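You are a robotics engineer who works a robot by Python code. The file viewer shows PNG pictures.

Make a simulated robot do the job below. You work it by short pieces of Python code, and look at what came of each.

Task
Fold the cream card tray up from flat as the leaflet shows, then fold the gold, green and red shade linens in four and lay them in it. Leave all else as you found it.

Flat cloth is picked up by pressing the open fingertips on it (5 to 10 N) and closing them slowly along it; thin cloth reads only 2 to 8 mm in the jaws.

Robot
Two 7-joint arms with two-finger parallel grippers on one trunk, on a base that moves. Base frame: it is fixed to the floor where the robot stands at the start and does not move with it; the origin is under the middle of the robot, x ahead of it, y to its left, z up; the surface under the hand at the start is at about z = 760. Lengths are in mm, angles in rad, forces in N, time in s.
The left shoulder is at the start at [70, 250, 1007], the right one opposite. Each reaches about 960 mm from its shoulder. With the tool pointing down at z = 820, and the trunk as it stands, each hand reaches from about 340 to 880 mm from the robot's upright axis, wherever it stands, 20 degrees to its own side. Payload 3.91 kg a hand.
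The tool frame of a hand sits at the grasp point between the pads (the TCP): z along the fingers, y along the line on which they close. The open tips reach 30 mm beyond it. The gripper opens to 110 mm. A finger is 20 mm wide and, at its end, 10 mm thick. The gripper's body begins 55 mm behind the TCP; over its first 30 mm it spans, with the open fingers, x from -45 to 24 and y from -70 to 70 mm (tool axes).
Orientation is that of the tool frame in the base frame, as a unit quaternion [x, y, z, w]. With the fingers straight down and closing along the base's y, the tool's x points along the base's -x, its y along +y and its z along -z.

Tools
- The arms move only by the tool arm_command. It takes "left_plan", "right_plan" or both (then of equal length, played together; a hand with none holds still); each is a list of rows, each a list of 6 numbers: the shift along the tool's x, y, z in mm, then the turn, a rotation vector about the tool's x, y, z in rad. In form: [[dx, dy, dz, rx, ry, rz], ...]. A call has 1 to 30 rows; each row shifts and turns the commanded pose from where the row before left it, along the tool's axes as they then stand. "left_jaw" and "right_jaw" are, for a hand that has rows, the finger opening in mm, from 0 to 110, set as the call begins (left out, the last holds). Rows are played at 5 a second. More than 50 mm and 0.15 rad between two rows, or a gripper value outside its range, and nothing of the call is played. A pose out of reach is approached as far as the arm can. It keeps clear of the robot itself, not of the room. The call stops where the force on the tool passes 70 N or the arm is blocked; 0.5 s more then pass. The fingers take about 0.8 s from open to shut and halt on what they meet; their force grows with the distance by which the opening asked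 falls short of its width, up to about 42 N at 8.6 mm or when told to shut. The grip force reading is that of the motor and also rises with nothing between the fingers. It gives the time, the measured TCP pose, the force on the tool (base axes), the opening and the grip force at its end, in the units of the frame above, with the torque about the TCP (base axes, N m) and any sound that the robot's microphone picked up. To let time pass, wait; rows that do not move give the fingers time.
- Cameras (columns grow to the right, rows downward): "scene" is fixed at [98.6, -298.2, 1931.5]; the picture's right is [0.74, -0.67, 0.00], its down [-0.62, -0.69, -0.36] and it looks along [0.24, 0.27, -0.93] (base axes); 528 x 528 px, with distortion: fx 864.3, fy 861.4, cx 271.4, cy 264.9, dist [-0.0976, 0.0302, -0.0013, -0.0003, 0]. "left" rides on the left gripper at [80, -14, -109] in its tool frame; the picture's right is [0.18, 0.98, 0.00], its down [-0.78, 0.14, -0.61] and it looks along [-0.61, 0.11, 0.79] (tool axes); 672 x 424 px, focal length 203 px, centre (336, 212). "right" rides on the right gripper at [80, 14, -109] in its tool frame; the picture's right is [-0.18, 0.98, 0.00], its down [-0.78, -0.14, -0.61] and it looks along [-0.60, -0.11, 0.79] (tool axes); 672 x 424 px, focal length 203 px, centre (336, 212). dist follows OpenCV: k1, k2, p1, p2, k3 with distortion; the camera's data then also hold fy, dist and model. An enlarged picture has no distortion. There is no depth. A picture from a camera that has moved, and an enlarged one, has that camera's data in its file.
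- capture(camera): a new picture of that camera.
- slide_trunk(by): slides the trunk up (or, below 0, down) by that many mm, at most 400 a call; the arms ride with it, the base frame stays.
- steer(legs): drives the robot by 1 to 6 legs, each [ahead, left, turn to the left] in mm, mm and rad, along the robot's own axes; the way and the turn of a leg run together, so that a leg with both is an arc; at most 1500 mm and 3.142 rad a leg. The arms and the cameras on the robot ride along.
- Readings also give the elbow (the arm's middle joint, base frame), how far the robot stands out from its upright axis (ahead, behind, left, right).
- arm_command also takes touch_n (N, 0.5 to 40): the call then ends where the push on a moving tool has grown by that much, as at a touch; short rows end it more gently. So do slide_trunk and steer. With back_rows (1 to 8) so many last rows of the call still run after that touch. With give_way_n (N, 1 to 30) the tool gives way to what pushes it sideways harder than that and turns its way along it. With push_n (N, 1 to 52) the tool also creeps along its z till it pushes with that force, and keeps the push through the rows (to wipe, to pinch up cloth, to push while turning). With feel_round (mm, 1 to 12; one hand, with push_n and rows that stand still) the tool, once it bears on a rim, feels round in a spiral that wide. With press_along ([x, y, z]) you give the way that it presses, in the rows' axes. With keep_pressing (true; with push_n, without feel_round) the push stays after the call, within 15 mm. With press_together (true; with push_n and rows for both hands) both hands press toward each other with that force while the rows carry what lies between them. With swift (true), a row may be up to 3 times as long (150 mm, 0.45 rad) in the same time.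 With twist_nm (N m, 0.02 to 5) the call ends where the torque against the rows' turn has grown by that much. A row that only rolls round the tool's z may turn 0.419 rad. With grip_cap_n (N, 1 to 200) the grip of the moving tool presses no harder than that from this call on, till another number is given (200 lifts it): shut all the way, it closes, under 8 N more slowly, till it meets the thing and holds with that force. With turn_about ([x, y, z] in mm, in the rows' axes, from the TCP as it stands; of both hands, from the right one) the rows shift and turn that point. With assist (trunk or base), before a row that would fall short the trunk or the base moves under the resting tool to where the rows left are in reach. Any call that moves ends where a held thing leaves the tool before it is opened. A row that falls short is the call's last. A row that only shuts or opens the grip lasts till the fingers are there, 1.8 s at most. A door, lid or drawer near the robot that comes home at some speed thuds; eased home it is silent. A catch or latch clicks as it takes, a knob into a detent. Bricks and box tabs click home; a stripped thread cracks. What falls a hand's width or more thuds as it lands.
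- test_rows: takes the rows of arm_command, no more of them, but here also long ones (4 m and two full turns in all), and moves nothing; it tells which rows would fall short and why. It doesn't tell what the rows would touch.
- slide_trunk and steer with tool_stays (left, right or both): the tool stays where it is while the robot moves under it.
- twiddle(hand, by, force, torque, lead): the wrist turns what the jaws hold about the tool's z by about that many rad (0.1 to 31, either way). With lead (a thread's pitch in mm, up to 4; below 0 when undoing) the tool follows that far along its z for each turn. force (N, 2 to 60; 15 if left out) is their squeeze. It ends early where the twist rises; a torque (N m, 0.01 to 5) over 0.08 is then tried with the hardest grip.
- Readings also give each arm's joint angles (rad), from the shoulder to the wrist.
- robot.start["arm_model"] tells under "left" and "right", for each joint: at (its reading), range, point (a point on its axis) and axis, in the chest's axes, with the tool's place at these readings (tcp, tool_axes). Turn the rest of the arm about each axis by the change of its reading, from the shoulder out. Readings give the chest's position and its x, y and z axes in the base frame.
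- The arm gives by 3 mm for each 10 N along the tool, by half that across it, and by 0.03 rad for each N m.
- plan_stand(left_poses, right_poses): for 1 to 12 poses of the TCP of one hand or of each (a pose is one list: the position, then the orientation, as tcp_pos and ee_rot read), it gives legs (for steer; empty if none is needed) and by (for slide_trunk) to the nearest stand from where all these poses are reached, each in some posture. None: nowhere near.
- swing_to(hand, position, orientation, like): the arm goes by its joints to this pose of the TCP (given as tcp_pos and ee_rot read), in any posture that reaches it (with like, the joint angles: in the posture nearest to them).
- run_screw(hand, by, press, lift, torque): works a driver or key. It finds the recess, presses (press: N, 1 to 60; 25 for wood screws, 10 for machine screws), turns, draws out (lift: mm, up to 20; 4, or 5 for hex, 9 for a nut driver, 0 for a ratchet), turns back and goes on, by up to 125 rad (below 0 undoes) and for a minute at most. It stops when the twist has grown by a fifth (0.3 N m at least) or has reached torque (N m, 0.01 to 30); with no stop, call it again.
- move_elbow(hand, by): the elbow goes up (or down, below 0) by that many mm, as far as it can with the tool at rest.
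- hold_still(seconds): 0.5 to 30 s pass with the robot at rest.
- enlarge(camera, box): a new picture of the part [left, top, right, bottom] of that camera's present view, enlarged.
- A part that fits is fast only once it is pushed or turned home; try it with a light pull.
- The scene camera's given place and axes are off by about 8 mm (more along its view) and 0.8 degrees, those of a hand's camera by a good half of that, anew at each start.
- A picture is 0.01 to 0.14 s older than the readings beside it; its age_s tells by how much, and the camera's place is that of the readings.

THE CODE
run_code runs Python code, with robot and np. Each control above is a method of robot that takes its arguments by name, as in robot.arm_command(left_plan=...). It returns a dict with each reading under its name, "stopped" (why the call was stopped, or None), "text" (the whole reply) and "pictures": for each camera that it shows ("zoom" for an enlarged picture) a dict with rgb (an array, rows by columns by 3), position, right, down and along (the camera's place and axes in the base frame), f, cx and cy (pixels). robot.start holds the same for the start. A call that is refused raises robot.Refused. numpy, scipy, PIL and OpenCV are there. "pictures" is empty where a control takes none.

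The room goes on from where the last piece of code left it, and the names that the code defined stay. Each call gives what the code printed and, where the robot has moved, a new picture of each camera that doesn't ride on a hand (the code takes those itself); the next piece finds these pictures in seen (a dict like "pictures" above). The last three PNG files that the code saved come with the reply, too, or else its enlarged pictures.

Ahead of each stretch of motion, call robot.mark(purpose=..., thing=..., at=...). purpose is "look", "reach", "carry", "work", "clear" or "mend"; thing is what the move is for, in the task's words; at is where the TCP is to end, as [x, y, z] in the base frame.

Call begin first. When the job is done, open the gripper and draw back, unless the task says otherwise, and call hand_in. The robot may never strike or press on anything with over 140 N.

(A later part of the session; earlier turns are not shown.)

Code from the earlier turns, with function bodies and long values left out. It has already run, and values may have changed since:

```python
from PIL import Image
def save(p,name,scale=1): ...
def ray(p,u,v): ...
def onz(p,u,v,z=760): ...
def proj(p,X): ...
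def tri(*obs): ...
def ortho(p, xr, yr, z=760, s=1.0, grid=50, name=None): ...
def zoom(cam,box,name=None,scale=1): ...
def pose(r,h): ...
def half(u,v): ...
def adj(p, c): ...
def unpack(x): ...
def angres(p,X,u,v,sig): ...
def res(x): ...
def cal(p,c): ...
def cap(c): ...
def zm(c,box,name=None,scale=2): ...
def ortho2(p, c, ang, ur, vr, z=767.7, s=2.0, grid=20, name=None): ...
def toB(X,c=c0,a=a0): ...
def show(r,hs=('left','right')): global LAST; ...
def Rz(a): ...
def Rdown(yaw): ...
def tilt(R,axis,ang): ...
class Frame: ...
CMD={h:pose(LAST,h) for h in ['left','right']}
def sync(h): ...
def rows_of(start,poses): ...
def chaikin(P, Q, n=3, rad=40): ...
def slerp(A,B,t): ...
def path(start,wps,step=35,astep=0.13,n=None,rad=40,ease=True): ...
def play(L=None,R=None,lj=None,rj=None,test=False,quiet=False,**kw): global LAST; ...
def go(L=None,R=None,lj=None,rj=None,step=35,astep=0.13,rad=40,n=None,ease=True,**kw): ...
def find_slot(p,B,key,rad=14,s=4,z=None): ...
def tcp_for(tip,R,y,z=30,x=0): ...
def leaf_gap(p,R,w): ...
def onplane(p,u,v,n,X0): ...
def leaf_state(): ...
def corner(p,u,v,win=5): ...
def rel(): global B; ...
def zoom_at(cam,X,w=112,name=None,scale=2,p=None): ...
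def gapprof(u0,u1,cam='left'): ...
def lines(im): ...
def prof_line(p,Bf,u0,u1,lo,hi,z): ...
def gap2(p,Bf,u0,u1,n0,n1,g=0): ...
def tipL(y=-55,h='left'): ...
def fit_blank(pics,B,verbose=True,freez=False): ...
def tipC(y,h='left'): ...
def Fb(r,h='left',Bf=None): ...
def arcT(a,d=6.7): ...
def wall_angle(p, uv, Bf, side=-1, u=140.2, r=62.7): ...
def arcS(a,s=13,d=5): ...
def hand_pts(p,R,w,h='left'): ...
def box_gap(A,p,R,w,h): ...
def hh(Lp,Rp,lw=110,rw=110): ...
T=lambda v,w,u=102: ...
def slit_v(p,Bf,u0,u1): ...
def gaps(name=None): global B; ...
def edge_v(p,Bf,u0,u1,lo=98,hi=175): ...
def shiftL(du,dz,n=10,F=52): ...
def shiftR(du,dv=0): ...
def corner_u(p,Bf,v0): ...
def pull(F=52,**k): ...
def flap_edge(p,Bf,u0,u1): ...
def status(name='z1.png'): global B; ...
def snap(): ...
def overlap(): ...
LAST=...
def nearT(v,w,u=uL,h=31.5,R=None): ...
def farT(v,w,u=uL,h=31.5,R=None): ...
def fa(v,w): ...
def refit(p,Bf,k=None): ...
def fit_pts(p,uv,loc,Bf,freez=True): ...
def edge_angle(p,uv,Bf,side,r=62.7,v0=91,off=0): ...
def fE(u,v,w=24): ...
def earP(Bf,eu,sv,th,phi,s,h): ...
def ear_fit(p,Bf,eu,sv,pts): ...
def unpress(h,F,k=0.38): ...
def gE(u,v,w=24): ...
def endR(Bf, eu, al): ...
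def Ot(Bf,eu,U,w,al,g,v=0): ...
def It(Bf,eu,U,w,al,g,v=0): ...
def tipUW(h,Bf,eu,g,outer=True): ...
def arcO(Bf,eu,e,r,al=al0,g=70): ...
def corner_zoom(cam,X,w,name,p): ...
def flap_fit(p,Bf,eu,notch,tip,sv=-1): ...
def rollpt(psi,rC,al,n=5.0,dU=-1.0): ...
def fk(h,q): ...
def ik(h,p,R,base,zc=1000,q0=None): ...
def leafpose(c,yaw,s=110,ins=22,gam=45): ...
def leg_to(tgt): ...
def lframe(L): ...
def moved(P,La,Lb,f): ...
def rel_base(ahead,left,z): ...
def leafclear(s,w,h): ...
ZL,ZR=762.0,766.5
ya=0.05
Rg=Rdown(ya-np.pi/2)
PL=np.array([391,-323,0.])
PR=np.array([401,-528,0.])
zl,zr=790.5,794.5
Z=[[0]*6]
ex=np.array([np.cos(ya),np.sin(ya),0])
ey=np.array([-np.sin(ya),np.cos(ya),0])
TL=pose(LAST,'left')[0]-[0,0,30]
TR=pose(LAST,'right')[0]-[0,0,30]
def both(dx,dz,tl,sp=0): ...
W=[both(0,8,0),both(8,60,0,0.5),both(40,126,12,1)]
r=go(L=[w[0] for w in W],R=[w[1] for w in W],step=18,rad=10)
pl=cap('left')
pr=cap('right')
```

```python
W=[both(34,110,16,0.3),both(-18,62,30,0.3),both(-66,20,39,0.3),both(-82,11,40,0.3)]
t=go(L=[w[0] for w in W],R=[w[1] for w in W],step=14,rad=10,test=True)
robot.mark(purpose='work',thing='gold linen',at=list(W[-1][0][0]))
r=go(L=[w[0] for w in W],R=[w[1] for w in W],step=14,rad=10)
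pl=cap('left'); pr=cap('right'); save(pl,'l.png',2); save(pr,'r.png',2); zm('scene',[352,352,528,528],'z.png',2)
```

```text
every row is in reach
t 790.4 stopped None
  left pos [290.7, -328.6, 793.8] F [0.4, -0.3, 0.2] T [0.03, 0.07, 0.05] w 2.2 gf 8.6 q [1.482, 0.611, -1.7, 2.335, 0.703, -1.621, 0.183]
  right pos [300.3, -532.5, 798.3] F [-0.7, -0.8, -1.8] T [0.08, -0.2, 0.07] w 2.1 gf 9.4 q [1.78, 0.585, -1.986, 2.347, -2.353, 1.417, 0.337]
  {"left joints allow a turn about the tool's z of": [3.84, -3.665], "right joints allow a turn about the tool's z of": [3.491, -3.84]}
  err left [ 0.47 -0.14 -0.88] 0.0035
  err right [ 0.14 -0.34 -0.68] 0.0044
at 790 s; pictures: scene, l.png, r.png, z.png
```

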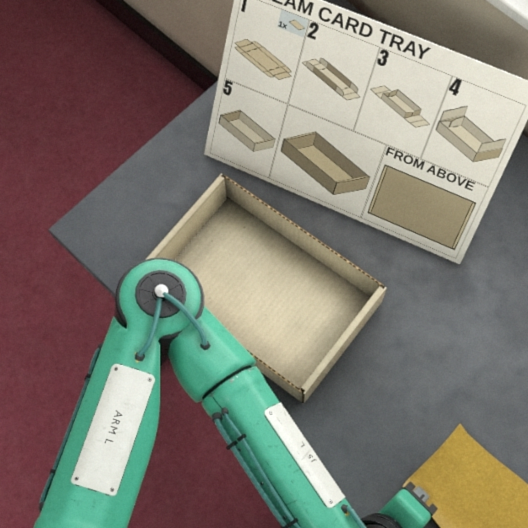

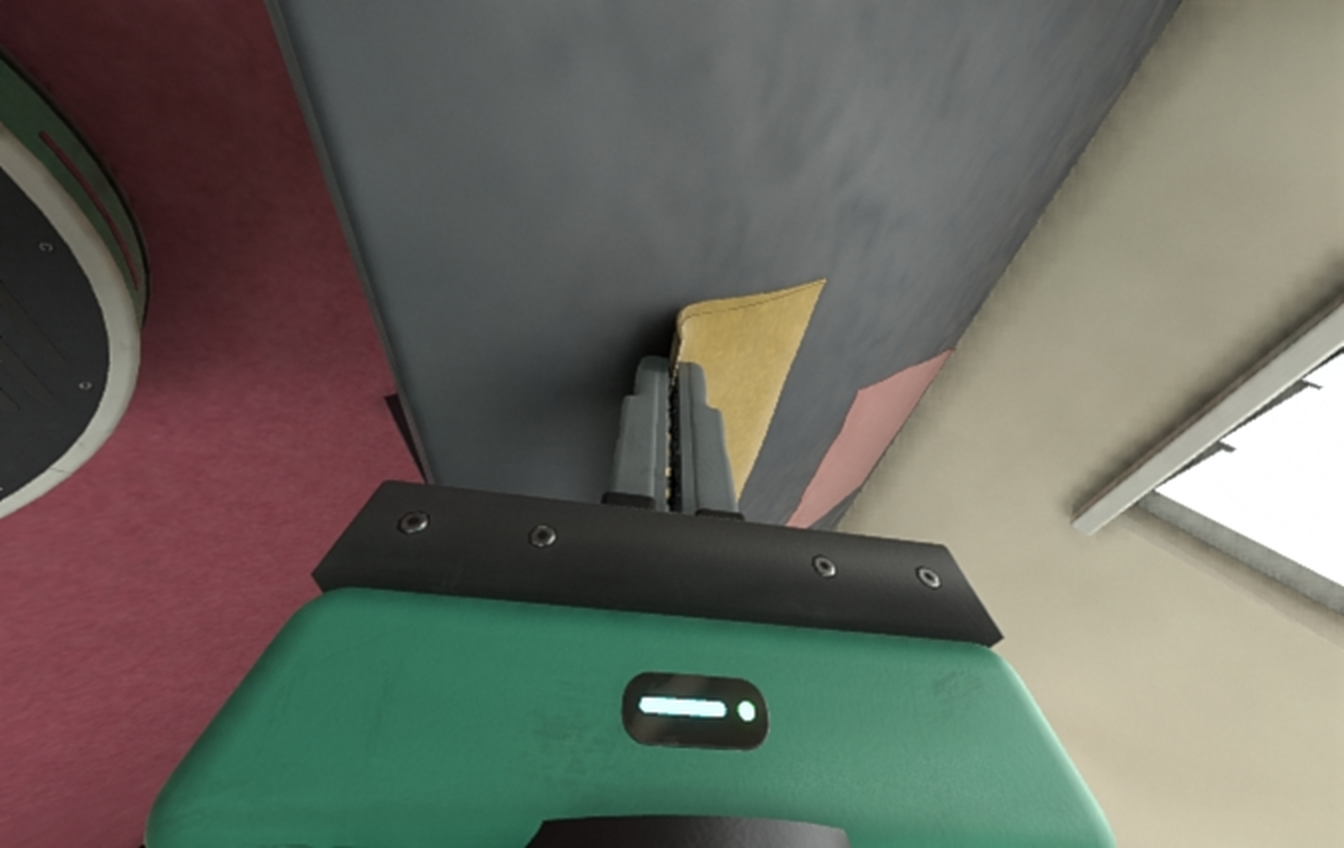

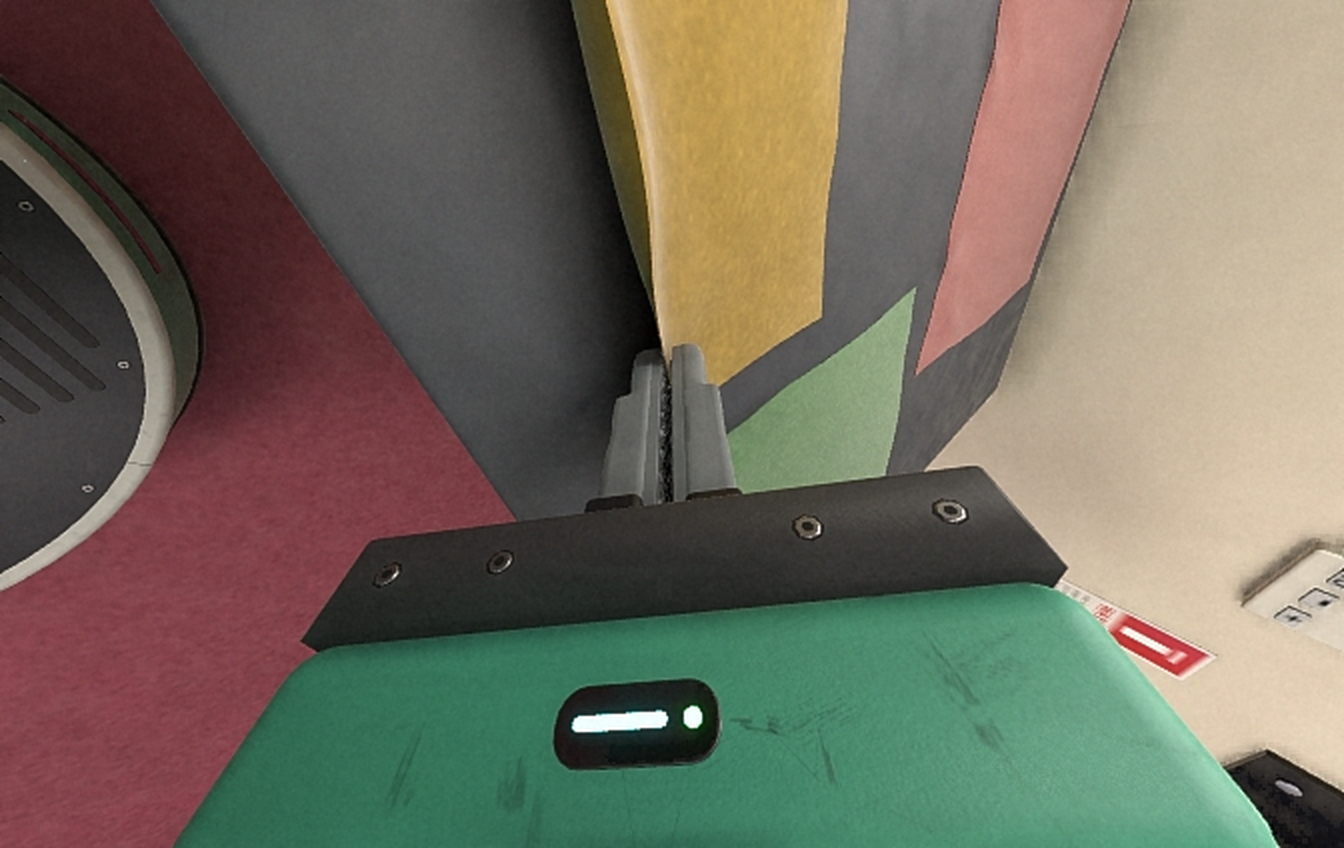

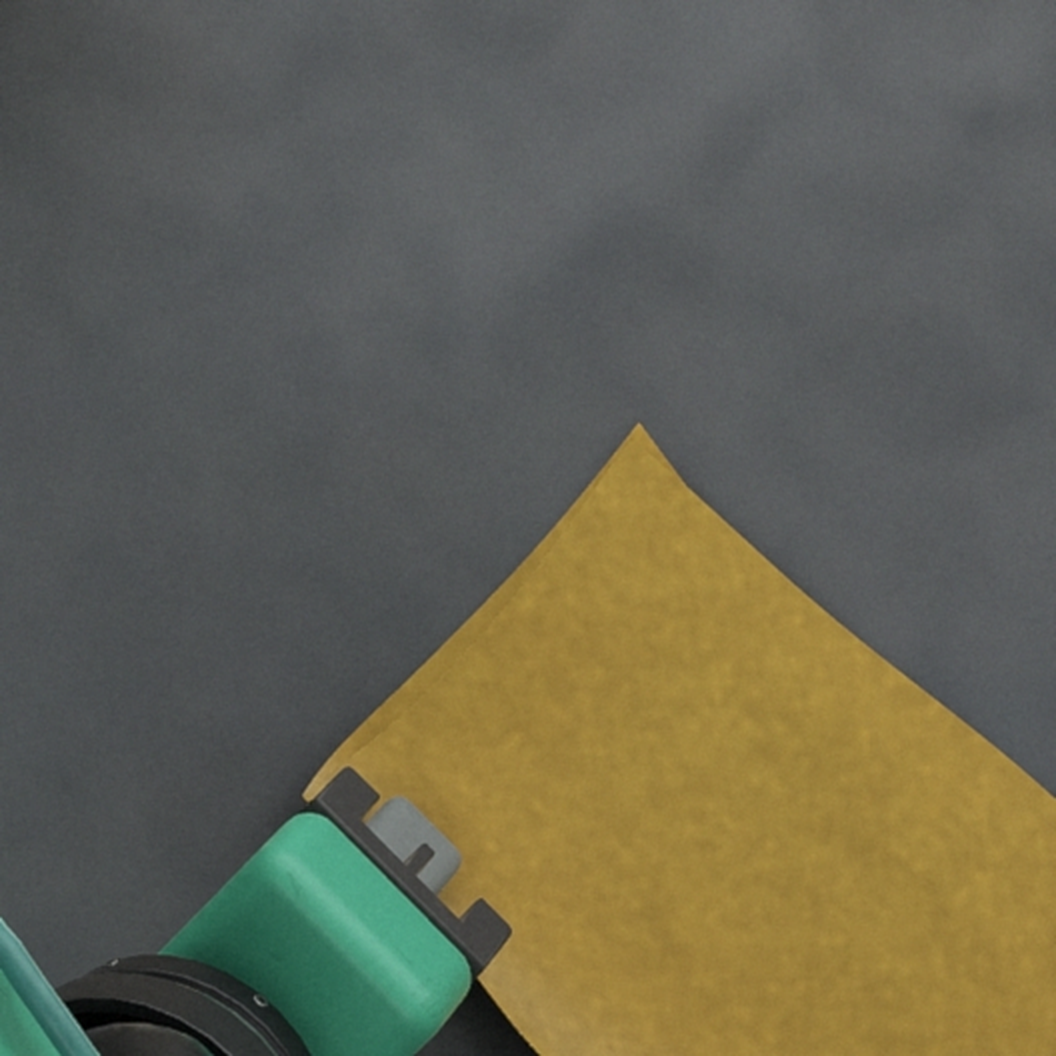

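```python
def pair(c,yaw,S,zl,zr,lean=8,side=0):
    # c: middle of the fold line, yaw: its direction; left hand near, right hand far; side>0: both lean to the left
    e=np.array([np.cos(yaw),np.sin(yaw),0]); n=np.array([-np.sin(yaw),np.cos(yaw),0]); out=[]
    for sg,z,y0 in((-1,zl,yaw),(1,zr,yaw-np.pi)):
        R=tilt(tilt(Rdown(y0),n,sg*np.radians(lean)),e,-np.radians(side))
        out.append((tcp_for(np.array([c[0],c[1],z])+sg*S/2*e,R,0),R))
    return out
a,b=pair((360,-430),0.05,85,761,765,8,30); print(a[1][:,2],b[1][:,2])
for lean in (6,8,11,14):
    a,b=pair((360,-430),0.05,85,763,767,lean); print('lean',lean,hh(a,b,52,52))
    Wl=[both(-110,20,38)[0],(np.array([300,-350,880.]),slerp(CMD['left'][1],a[1],0.5)),(a[0]+[0,10,60],a[1]),a]
    Wr=[both(-110,20,38)[1],(np.array([380,-510,880.]),slerp(CMD['right'][1],b[1],0.5)),(b[0]+[0,-10,60],b[1]),b]
    t=go(L=Wl,R=Wr,test=True)
base=LAST['robot x, y, heading']
for h,P_ in(('left',a),('right',b)):
    q,e=ik(h,*P_,base,q0=[1.5,0.5,-1.5,1.8,1.5,-1.6,1.1] if h=='left' else [1.7,0.5,-1.8,1.7,-1.5,1.4,1.1]); pts=fk(h,q)[2]; print(h,q,e,[(Rz(base[2])@pts[i]+[base[0],base[1],1000]).round() for i in(3,5)])
```

```text
[ 0.16 -0.49 -0.86] [-0.11 -0.5  -0.86]
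lean 6 13
every row is in reach
lean 8 19
every row is in reach
lean 11 28
every row is in reach
lean 14 38
every row is in reach
left [ 1.48  0.34 -1.54  1.94  1.25 -1.61  1.6 ] 0.0 [array([240., -66., 968.]), array([ 264., -436.,  978.])]
right [ 1.63  0.22 -1.72  1.31 -1.26  1.57  1.06] 0.0 [array([ 277., -748., 1022.]), array([ 456., -426.,  982.])]
at 790 s; pictures: scene
```

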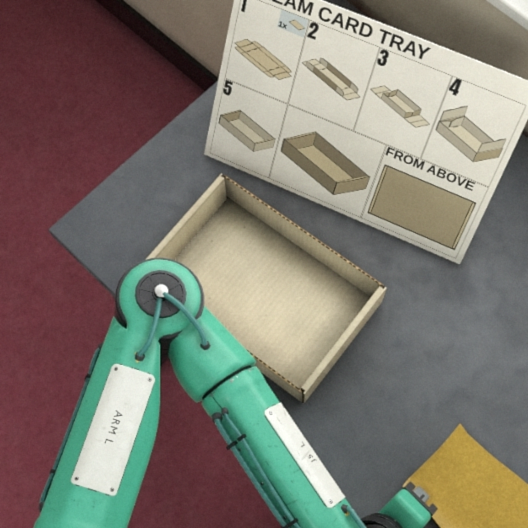

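```python
W=[both(-85,11.5,40,0.3),both(-112,13,40,0.3),both(-118,30,36,0.3)]
a,b=pair((358,-430),0.05,92,761+70,765+70,7)
Wl=[(np.array([285,-345,865.]),slerp(W[-1][0][1],a[1],0.45)),(a[0]+[-5,25,5],slerp(W[-1][0][1],a[1],0.9)),a]
Wr=[(np.array([370,-520,870.]),slerp(W[-1][1][1],b[1],0.45)),(b[0]+[5,-25,5],slerp(W[-1][1][1],b[1],0.9)),b]
SL=path(W[-1][0],Wl,n=16,astep=0.145,rad=20); SR=path(W[-1][1],Wr,n=16,astep=0.145,rad=20); print(len(SL),len(SR),[hh(x_,y_,52,52) for x_,y_ in zip(SL,SR)])
t=go(L=[w[0] for w in W]+Wl,R=[w[1] for w in W]+Wr,test=True)
robot.mark(purpose='clear',thing='gold linen',at=list(W[-1][0][0]))
r=go(L=[w[0] for w in W],R=[w[1] for w in W],lj=18,rj=18,step=11,rad=5,quiet=True); print(r['stopped'],r['left_ft_force'],r['right_ft_force'])
pl=cap('left'); pr=cap('right'); save(pl,'l.png',2); save(pr,'r.png',2)
```

```text
16 16 [46, 39, 40, 48, 51, 47, 44, 39, 24, 13, 6, 5, 7, 12, 19, 23]
every row is in reach
None [0.3, -0.3, 0.1] [-0.5, -0.6, -1.5]
at 792 s; pictures: scene, l.png, r.png
```

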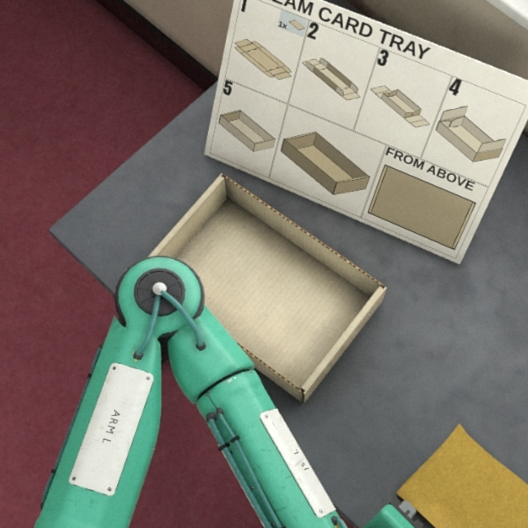

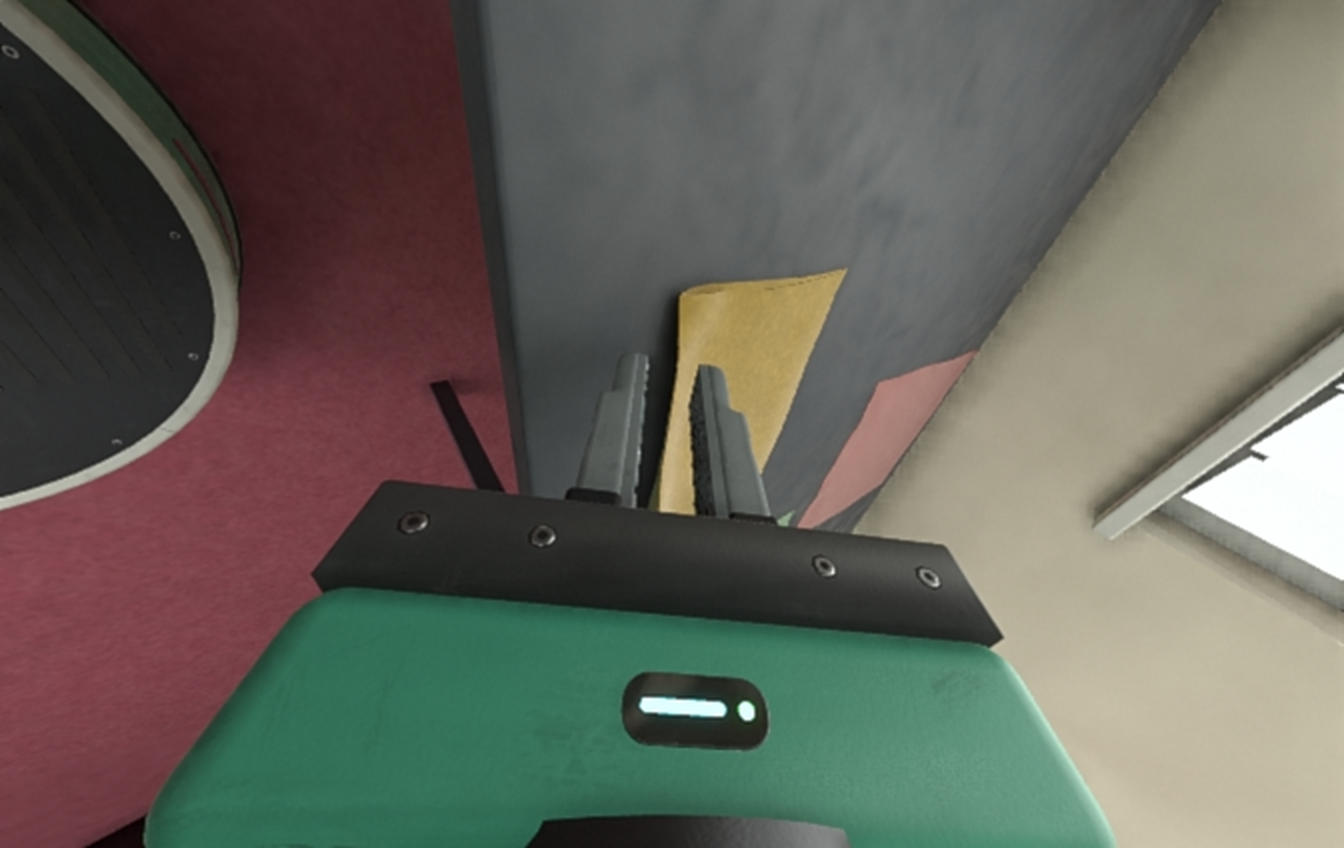

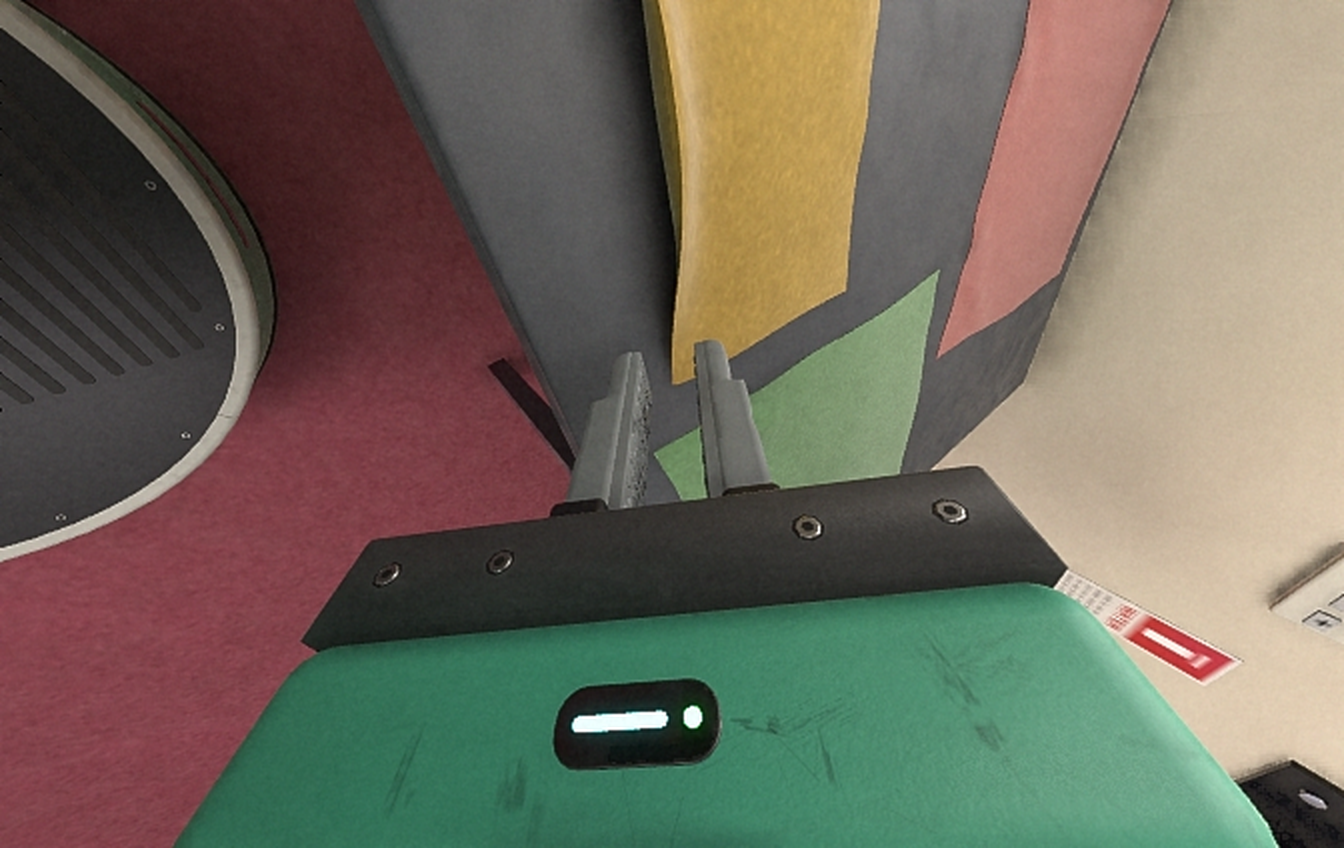

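```python
Wl=[(np.array([275,-345,865.]),slerp(CMD['left'][1],a[1],0.45)),(a[0]+[-22,30,5],slerp(CMD['left'][1],a[1],0.92)),a]
Wr=[(np.array([380,-525,870.]),slerp(CMD['right'][1],b[1],0.45)),(b[0]+[22,-30,5],slerp(CMD['right'][1],b[1],0.92)),b]
SL=path(CMD['left'],Wl,n=16,astep=0.145,rad=20); SR=path(CMD['right'],Wr,n=16,astep=0.145,rad=20); cl=[hh(x_,y_,52,52) for x_,y_ in zip(SL,SR)]; print(len(SL),len(SR),cl)
assert min(cl)>12
robot.mark(purpose='reach',thing='gold linen',at=list(a[0]-[0,0,70]))
r=play(L=SL,R=SR,lj=52,rj=52)
pl=cap('left'); pr=cap('right'); save(pl,'l.png',2); save(pr,'r.png',2)
A_=ortho(pl,(260,460),(-600,-260),ZL,2.2,20); B_=ortho(pr,(260,460),(-600,-260),ZR,2.2,20)
Image.fromarray(np.vstack([A_,B_])).save('o.png')
```

```text
16 16 [46, 41, 45, 56, 61, 59, 60, 58, 46, 39, 34, 35, 39, 42, 31, 23]
t 796.3 stopped None
  left pos [308.2, -432.0, 859.6] F [0.4, -0.3, -0.1] T [0.04, 0.04, 0.02] w 52.4 gf 0.1 q [1.546, 0.325, -1.426, 1.892, 1.463, -1.709, 1.555]
  right pos [407.6, -428.4, 863.9] F [-0.1, -0.6, -0.8] T [0.06, 0.0, 0.01] w 52.1 gf 0.1 q [1.71, 0.272, -1.644, 1.44, -1.326, 1.599, 1.148]
  {"left joints allow a turn about the tool's z of": [2.967, -1.396], "right joints allow a turn about the tool's z of": [1.92, -2.967]}
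  err left [-0.21  0.48 -1.18] 0.0063
  err right [ 0.01 -0.88 -0.88] 0.0047
at 796 s; pictures: scene, l.png, r.png, o.png
```

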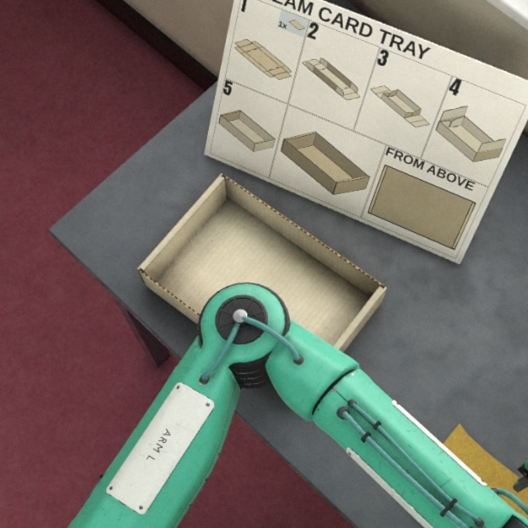

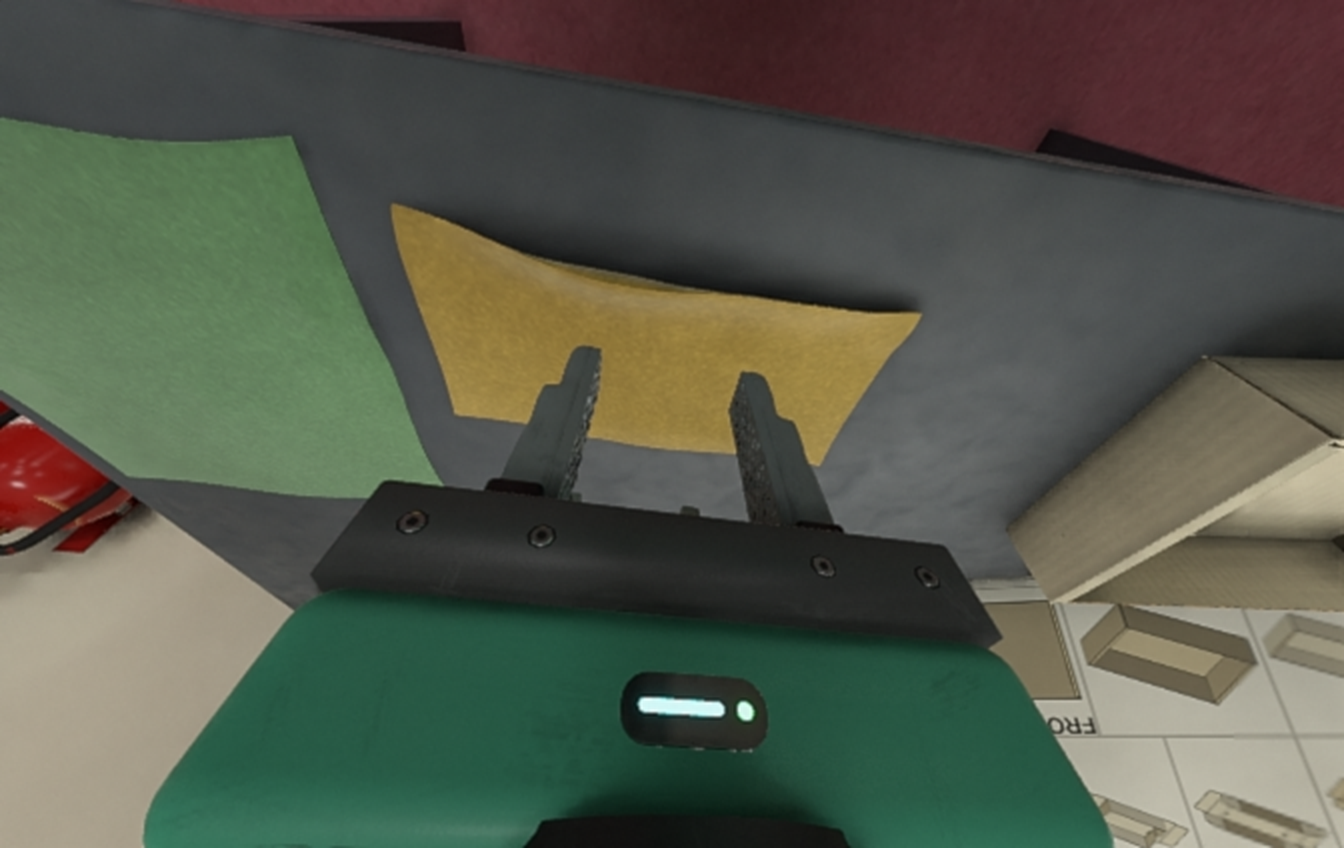

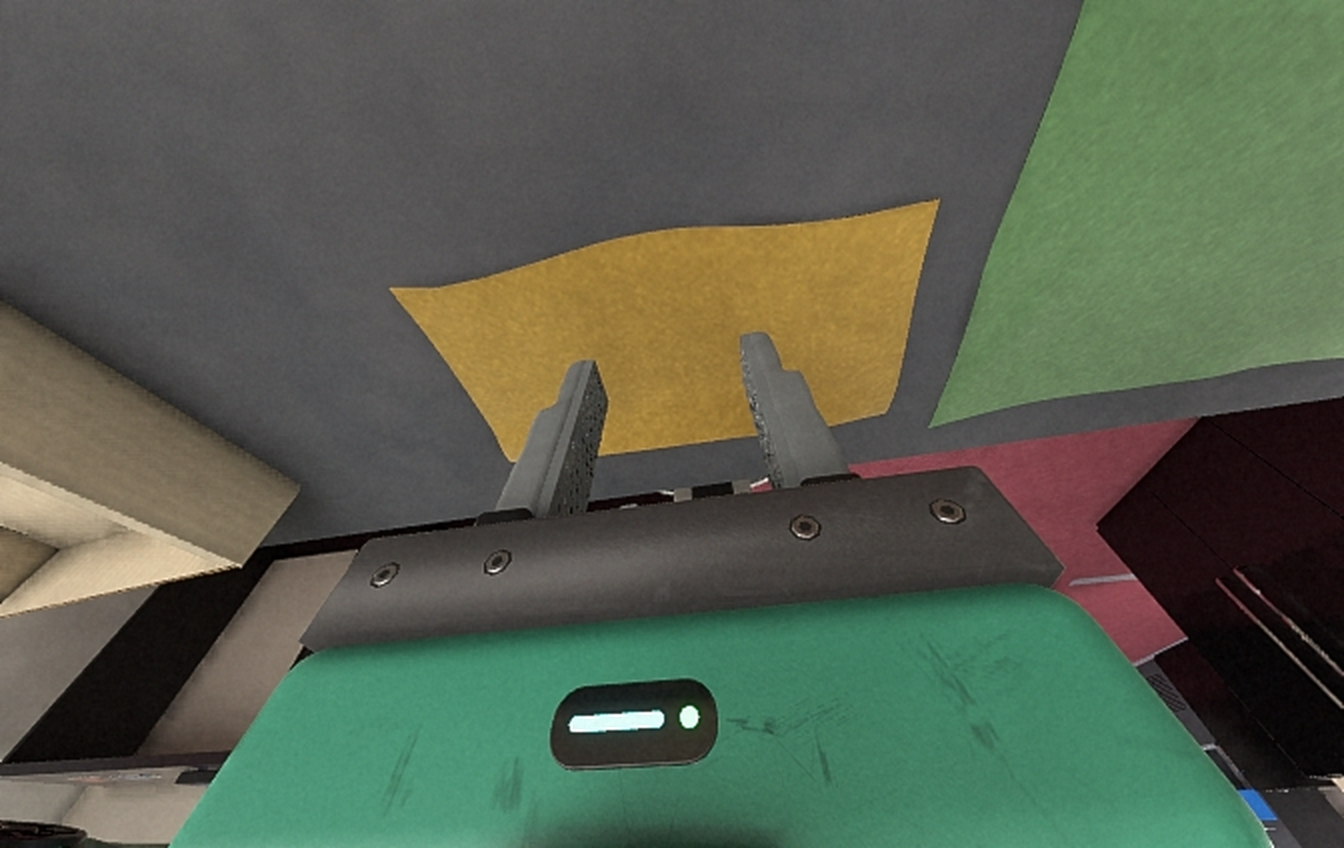

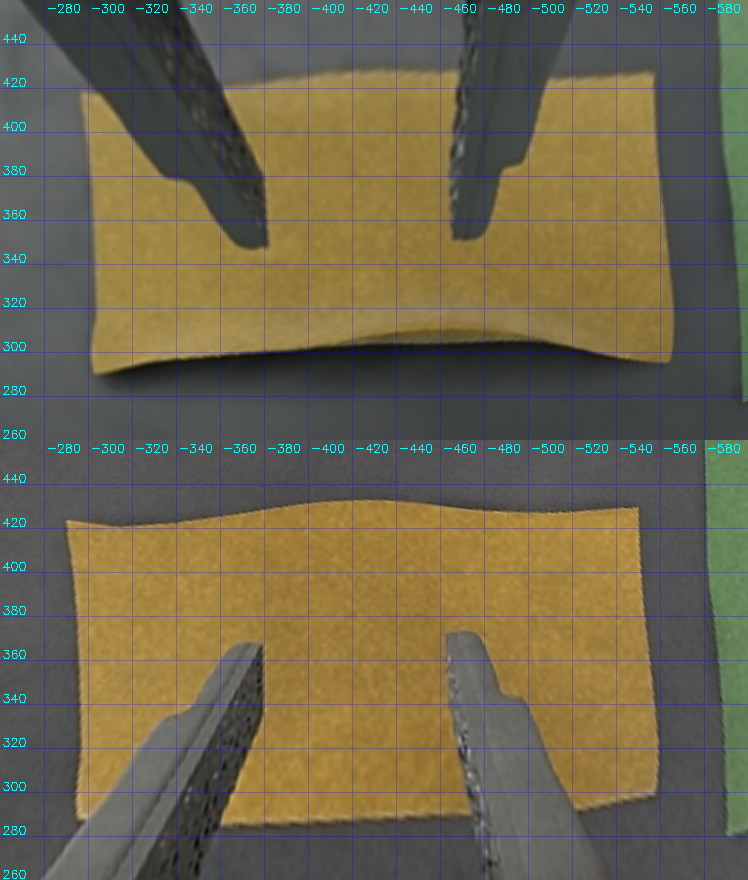

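```python
y2=0.06
def hand2(h,xy,z,yaw,lean=7,side=0):
    a,b=pair((0,0),yaw,0,0,0,lean,side); P_=a if h=='left' else b
    return (P_[0]+[xy[0],xy[1],z],P_[1])
zl,zr=761.0+1.2+1,765.3+1.2+1
Wl=[hand2('left',(325,-432),zl+30,y2),hand2('left',(325,-432),zl+14,y2),hand2('left',(319,-432.3),zl+4,y2)]
Wr=[hand2('right',(411,-422.3),zr+30,y2),hand2('right',(411,-422.3),zr+14,y2),hand2('right',(408,-422.5),zr+4,y2)]
print([hh(x_,y_,52,52) for x_,y_ in zip(Wl,Wr)]); t=go(L=Wl,R=Wr,test=True)
r=go(L=Wl,R=Wr,step=14,rad=5,quiet=True)
robot.mark(purpose='work',thing='gold linen',at=list(Wl[-1][0]))
r=robot.arm_command(left_plan=Z*4,right_plan=Z*4,push_n=8); show(r)
pl=cap('left'); pr=cap('right'); save(pl,'l.png',2); save(pr,'r.png',2)
```

```text
[17, 17, 20]
every row is in reach
t 798.7 stopped None
  left pos [316.0, -432.6, 792.4] F [0.5, 0.0, 8.1] T [-0.15, 0.05, 0.02] w 52.2 gf 0.1 q [1.443, 0.332, -1.506, 1.871, 1.335, -1.62, 1.55]
  right pos [411.3, -422.8, 796.5] F [0.4, -1.0, 9.1] T [-0.12, -0.04, 0.0] w 52.2 gf 0.0 q [1.614, 0.251, -1.698, 1.419, -1.41, 1.511, 1.131]
  {'left_mean force': [0.58, -0.22, 4.58], 'right_mean force': [0.54, -0.65, 4.2], "left joints allow a turn about the tool's z of": [2.967, -1.571], "right joints allow a turn about the tool's z of": [1.92, -2.793]}
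at 799 s; pictures: scene, l.png, r.png
```

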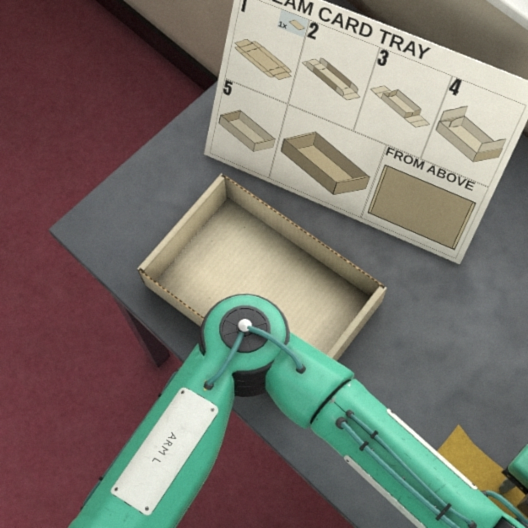

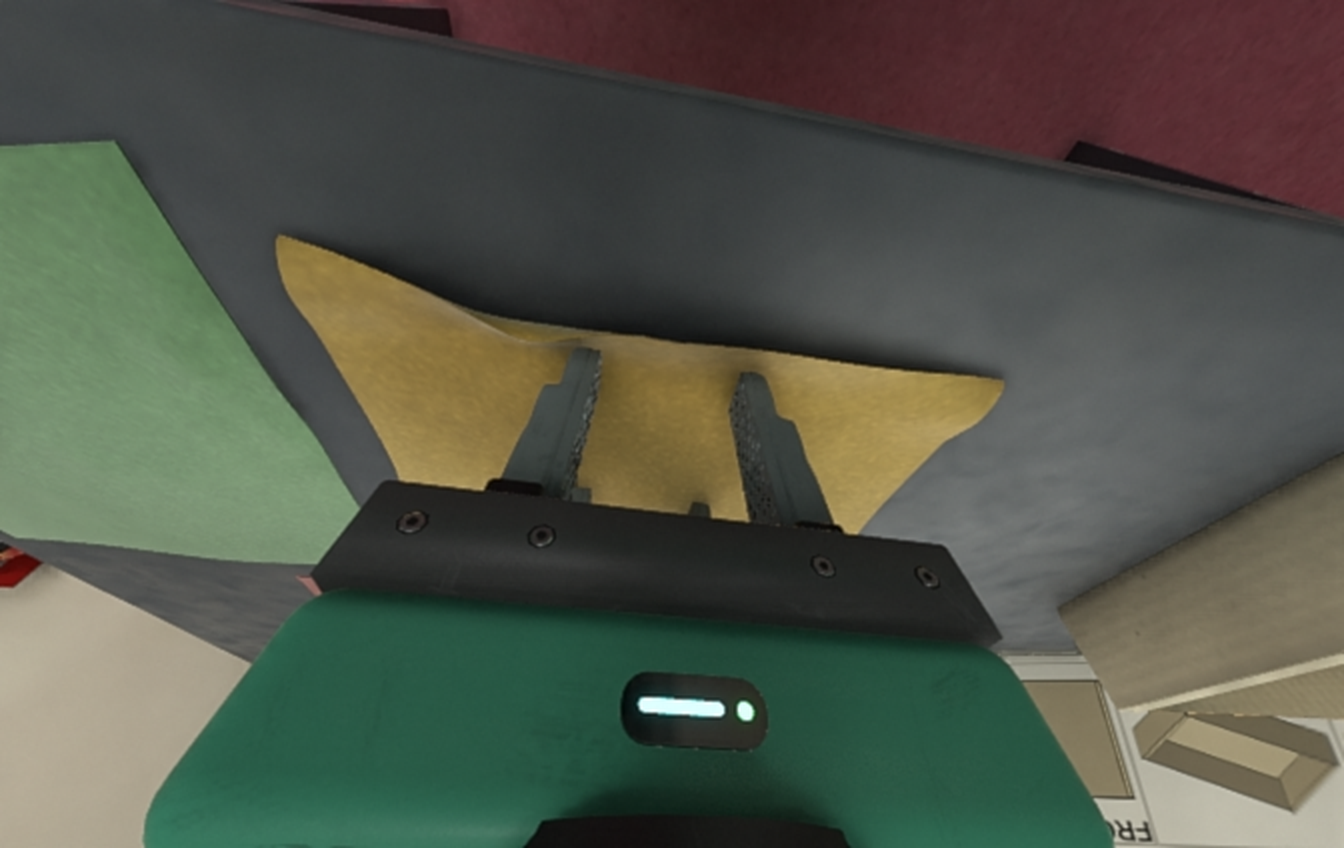

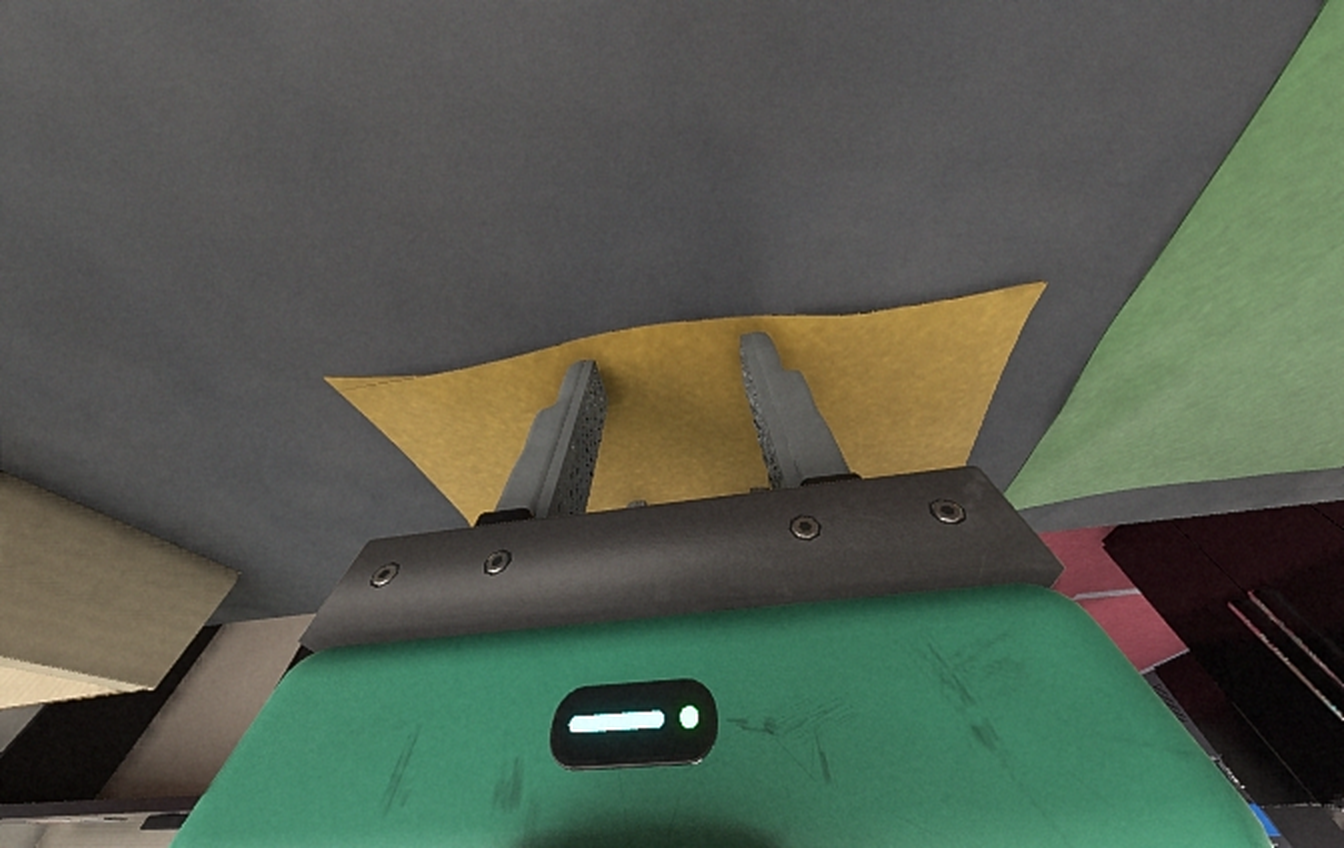

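```python
import inspect,time
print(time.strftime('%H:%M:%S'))
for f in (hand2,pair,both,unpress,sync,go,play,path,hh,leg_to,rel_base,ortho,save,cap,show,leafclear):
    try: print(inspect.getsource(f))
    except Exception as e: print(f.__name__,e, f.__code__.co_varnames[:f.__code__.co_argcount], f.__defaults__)
pl=cap('left');pr=cap('right');ps=cap('scene')
save(pl,'l',2);save(pr,'r',2);save(ps,'s',2)
```

```text
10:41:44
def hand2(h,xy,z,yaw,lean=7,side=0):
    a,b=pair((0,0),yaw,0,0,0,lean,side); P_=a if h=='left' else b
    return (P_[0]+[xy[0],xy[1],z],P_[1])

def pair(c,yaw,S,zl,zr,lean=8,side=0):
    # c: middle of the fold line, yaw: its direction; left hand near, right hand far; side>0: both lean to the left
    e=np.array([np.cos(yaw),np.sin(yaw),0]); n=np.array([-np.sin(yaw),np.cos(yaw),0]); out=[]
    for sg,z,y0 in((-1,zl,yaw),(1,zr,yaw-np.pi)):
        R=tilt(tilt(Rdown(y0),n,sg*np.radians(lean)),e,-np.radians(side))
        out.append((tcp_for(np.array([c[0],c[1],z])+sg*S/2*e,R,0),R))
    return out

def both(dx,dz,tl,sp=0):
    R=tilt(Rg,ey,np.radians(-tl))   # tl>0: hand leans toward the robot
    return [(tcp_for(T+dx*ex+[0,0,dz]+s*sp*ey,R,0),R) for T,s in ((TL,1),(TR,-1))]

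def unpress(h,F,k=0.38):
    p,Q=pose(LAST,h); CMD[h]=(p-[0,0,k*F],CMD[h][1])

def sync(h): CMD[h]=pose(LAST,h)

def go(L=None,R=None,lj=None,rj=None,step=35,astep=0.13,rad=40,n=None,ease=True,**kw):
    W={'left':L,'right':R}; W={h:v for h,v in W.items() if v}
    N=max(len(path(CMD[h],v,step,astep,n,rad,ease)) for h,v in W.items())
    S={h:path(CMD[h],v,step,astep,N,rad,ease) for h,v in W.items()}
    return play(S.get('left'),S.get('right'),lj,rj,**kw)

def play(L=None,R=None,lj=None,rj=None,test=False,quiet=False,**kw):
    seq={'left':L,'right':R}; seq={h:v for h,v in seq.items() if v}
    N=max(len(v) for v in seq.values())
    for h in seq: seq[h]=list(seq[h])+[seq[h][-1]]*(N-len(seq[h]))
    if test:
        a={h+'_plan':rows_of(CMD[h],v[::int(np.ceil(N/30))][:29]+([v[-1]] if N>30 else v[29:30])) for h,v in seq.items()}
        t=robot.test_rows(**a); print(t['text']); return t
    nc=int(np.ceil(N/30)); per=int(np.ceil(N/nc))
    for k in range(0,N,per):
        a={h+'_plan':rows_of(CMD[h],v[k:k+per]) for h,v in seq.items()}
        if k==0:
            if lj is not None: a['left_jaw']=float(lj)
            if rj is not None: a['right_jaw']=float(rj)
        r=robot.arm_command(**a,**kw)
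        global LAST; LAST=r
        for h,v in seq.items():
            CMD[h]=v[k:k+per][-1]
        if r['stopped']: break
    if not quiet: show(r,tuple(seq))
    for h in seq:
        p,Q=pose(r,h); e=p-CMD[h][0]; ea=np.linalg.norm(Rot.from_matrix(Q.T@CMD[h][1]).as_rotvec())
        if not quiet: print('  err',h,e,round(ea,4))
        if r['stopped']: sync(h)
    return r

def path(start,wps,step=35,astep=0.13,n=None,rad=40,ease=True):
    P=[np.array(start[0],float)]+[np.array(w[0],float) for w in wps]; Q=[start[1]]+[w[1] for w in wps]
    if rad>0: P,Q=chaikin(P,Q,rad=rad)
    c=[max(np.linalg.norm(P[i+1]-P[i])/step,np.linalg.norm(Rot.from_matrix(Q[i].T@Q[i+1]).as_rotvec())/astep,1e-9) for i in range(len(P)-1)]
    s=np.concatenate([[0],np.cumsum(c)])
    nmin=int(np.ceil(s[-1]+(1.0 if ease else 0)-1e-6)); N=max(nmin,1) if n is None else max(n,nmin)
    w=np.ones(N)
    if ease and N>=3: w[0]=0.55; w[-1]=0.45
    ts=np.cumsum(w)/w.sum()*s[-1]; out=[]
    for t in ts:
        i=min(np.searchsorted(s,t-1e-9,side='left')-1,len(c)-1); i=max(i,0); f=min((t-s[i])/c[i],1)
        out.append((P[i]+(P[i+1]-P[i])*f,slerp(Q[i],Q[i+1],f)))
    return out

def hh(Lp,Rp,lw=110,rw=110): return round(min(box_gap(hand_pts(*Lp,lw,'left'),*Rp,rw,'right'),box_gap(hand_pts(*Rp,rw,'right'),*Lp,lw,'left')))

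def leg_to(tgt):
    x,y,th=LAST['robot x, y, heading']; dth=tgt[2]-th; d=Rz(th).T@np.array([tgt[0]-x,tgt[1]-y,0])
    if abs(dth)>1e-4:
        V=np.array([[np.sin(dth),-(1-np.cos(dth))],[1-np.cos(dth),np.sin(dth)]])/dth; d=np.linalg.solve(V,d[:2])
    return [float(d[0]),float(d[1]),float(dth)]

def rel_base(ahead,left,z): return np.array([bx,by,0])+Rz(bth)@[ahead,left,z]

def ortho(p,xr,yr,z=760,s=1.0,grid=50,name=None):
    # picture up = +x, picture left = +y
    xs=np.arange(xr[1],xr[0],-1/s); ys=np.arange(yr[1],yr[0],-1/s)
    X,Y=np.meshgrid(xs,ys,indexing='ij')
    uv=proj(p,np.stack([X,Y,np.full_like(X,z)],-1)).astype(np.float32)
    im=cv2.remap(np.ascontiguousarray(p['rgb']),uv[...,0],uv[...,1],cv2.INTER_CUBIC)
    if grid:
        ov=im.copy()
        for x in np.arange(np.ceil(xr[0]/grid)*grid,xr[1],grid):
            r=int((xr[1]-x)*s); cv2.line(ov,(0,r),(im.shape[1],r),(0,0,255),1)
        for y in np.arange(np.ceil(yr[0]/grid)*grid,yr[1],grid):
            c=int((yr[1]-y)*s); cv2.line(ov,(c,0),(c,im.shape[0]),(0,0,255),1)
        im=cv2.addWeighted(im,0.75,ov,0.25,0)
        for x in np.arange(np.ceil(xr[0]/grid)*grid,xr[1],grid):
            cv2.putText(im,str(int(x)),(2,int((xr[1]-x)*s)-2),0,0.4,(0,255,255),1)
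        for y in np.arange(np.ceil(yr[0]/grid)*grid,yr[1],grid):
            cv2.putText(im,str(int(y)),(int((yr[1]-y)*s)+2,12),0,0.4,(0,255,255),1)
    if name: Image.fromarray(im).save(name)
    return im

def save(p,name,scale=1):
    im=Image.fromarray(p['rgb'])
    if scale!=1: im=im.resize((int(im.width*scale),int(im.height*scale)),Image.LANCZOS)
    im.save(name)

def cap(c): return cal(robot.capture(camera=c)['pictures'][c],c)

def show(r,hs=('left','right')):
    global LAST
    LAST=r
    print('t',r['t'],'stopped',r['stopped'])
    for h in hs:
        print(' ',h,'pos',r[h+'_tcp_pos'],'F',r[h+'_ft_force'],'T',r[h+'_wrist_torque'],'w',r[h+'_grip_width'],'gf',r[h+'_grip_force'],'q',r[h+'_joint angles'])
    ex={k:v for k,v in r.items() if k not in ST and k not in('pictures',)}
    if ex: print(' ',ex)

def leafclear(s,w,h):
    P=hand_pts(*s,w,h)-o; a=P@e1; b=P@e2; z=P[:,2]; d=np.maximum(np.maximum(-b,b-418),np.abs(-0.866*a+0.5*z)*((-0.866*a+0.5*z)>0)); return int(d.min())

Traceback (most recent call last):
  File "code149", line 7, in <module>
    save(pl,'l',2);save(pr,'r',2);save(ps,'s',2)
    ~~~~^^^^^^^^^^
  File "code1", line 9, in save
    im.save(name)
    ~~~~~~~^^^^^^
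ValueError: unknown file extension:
at 799 s; pictures: none, as the robot has not moved
```

```python
save(pl,'l.png',2);save(pr,'r.png',2);save(ps,'s.png',2)
show(LAST); print(robot.start.keys())
```

```text
t 798.7 stopped None
  left pos [316.0, -432.6, 792.4] F [0.5, 0.0, 8.1] T [-0.15, 0.05, 0.02] w 52.2 gf 0.1 q [1.443, 0.332, -1.506, 1.871, 1.335, -1.62, 1.55]
  right pos [411.3, -422.8, 796.5] F [0.4, -1.0, 9.1] T [-0.12, -0.04, 0.0] w 52.2 gf 0.0 q [1.614, 0.251, -1.698, 1.419, -1.41, 1.511, 1.131]
  {'left_mean force': [0.58, -0.22, 4.58], 'right_mean force': [0.54, -0.65, 4.2], "left joints allow a turn about the tool's z of": [2.967, -1.571], "right joints allow a turn about the tool's z of": [1.92, -2.793]}
dict_keys(['stopped', 'text', 't', 'left_tcp_pos', 'left_ee_rot', 'left_ft_force', 'left_wrist_torque', 'left_grip_width', 'left_grip_force', 'left_joint angles', 'left_elbow', 'right_tcp_pos', 'right_ee_rot', 'right_ft_force', 'right_wrist_torque', 'right_grip_width', 'right_grip_force', 'right_joint angles', 'right_elbow', 'trunk travel left (down, up)', 'robot x, y, heading', 'stands out', 'chest position', 'chest axes', 'pictures', 'arm_model'])
at 799 s; pictures: l.png, r.png, s.png
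```

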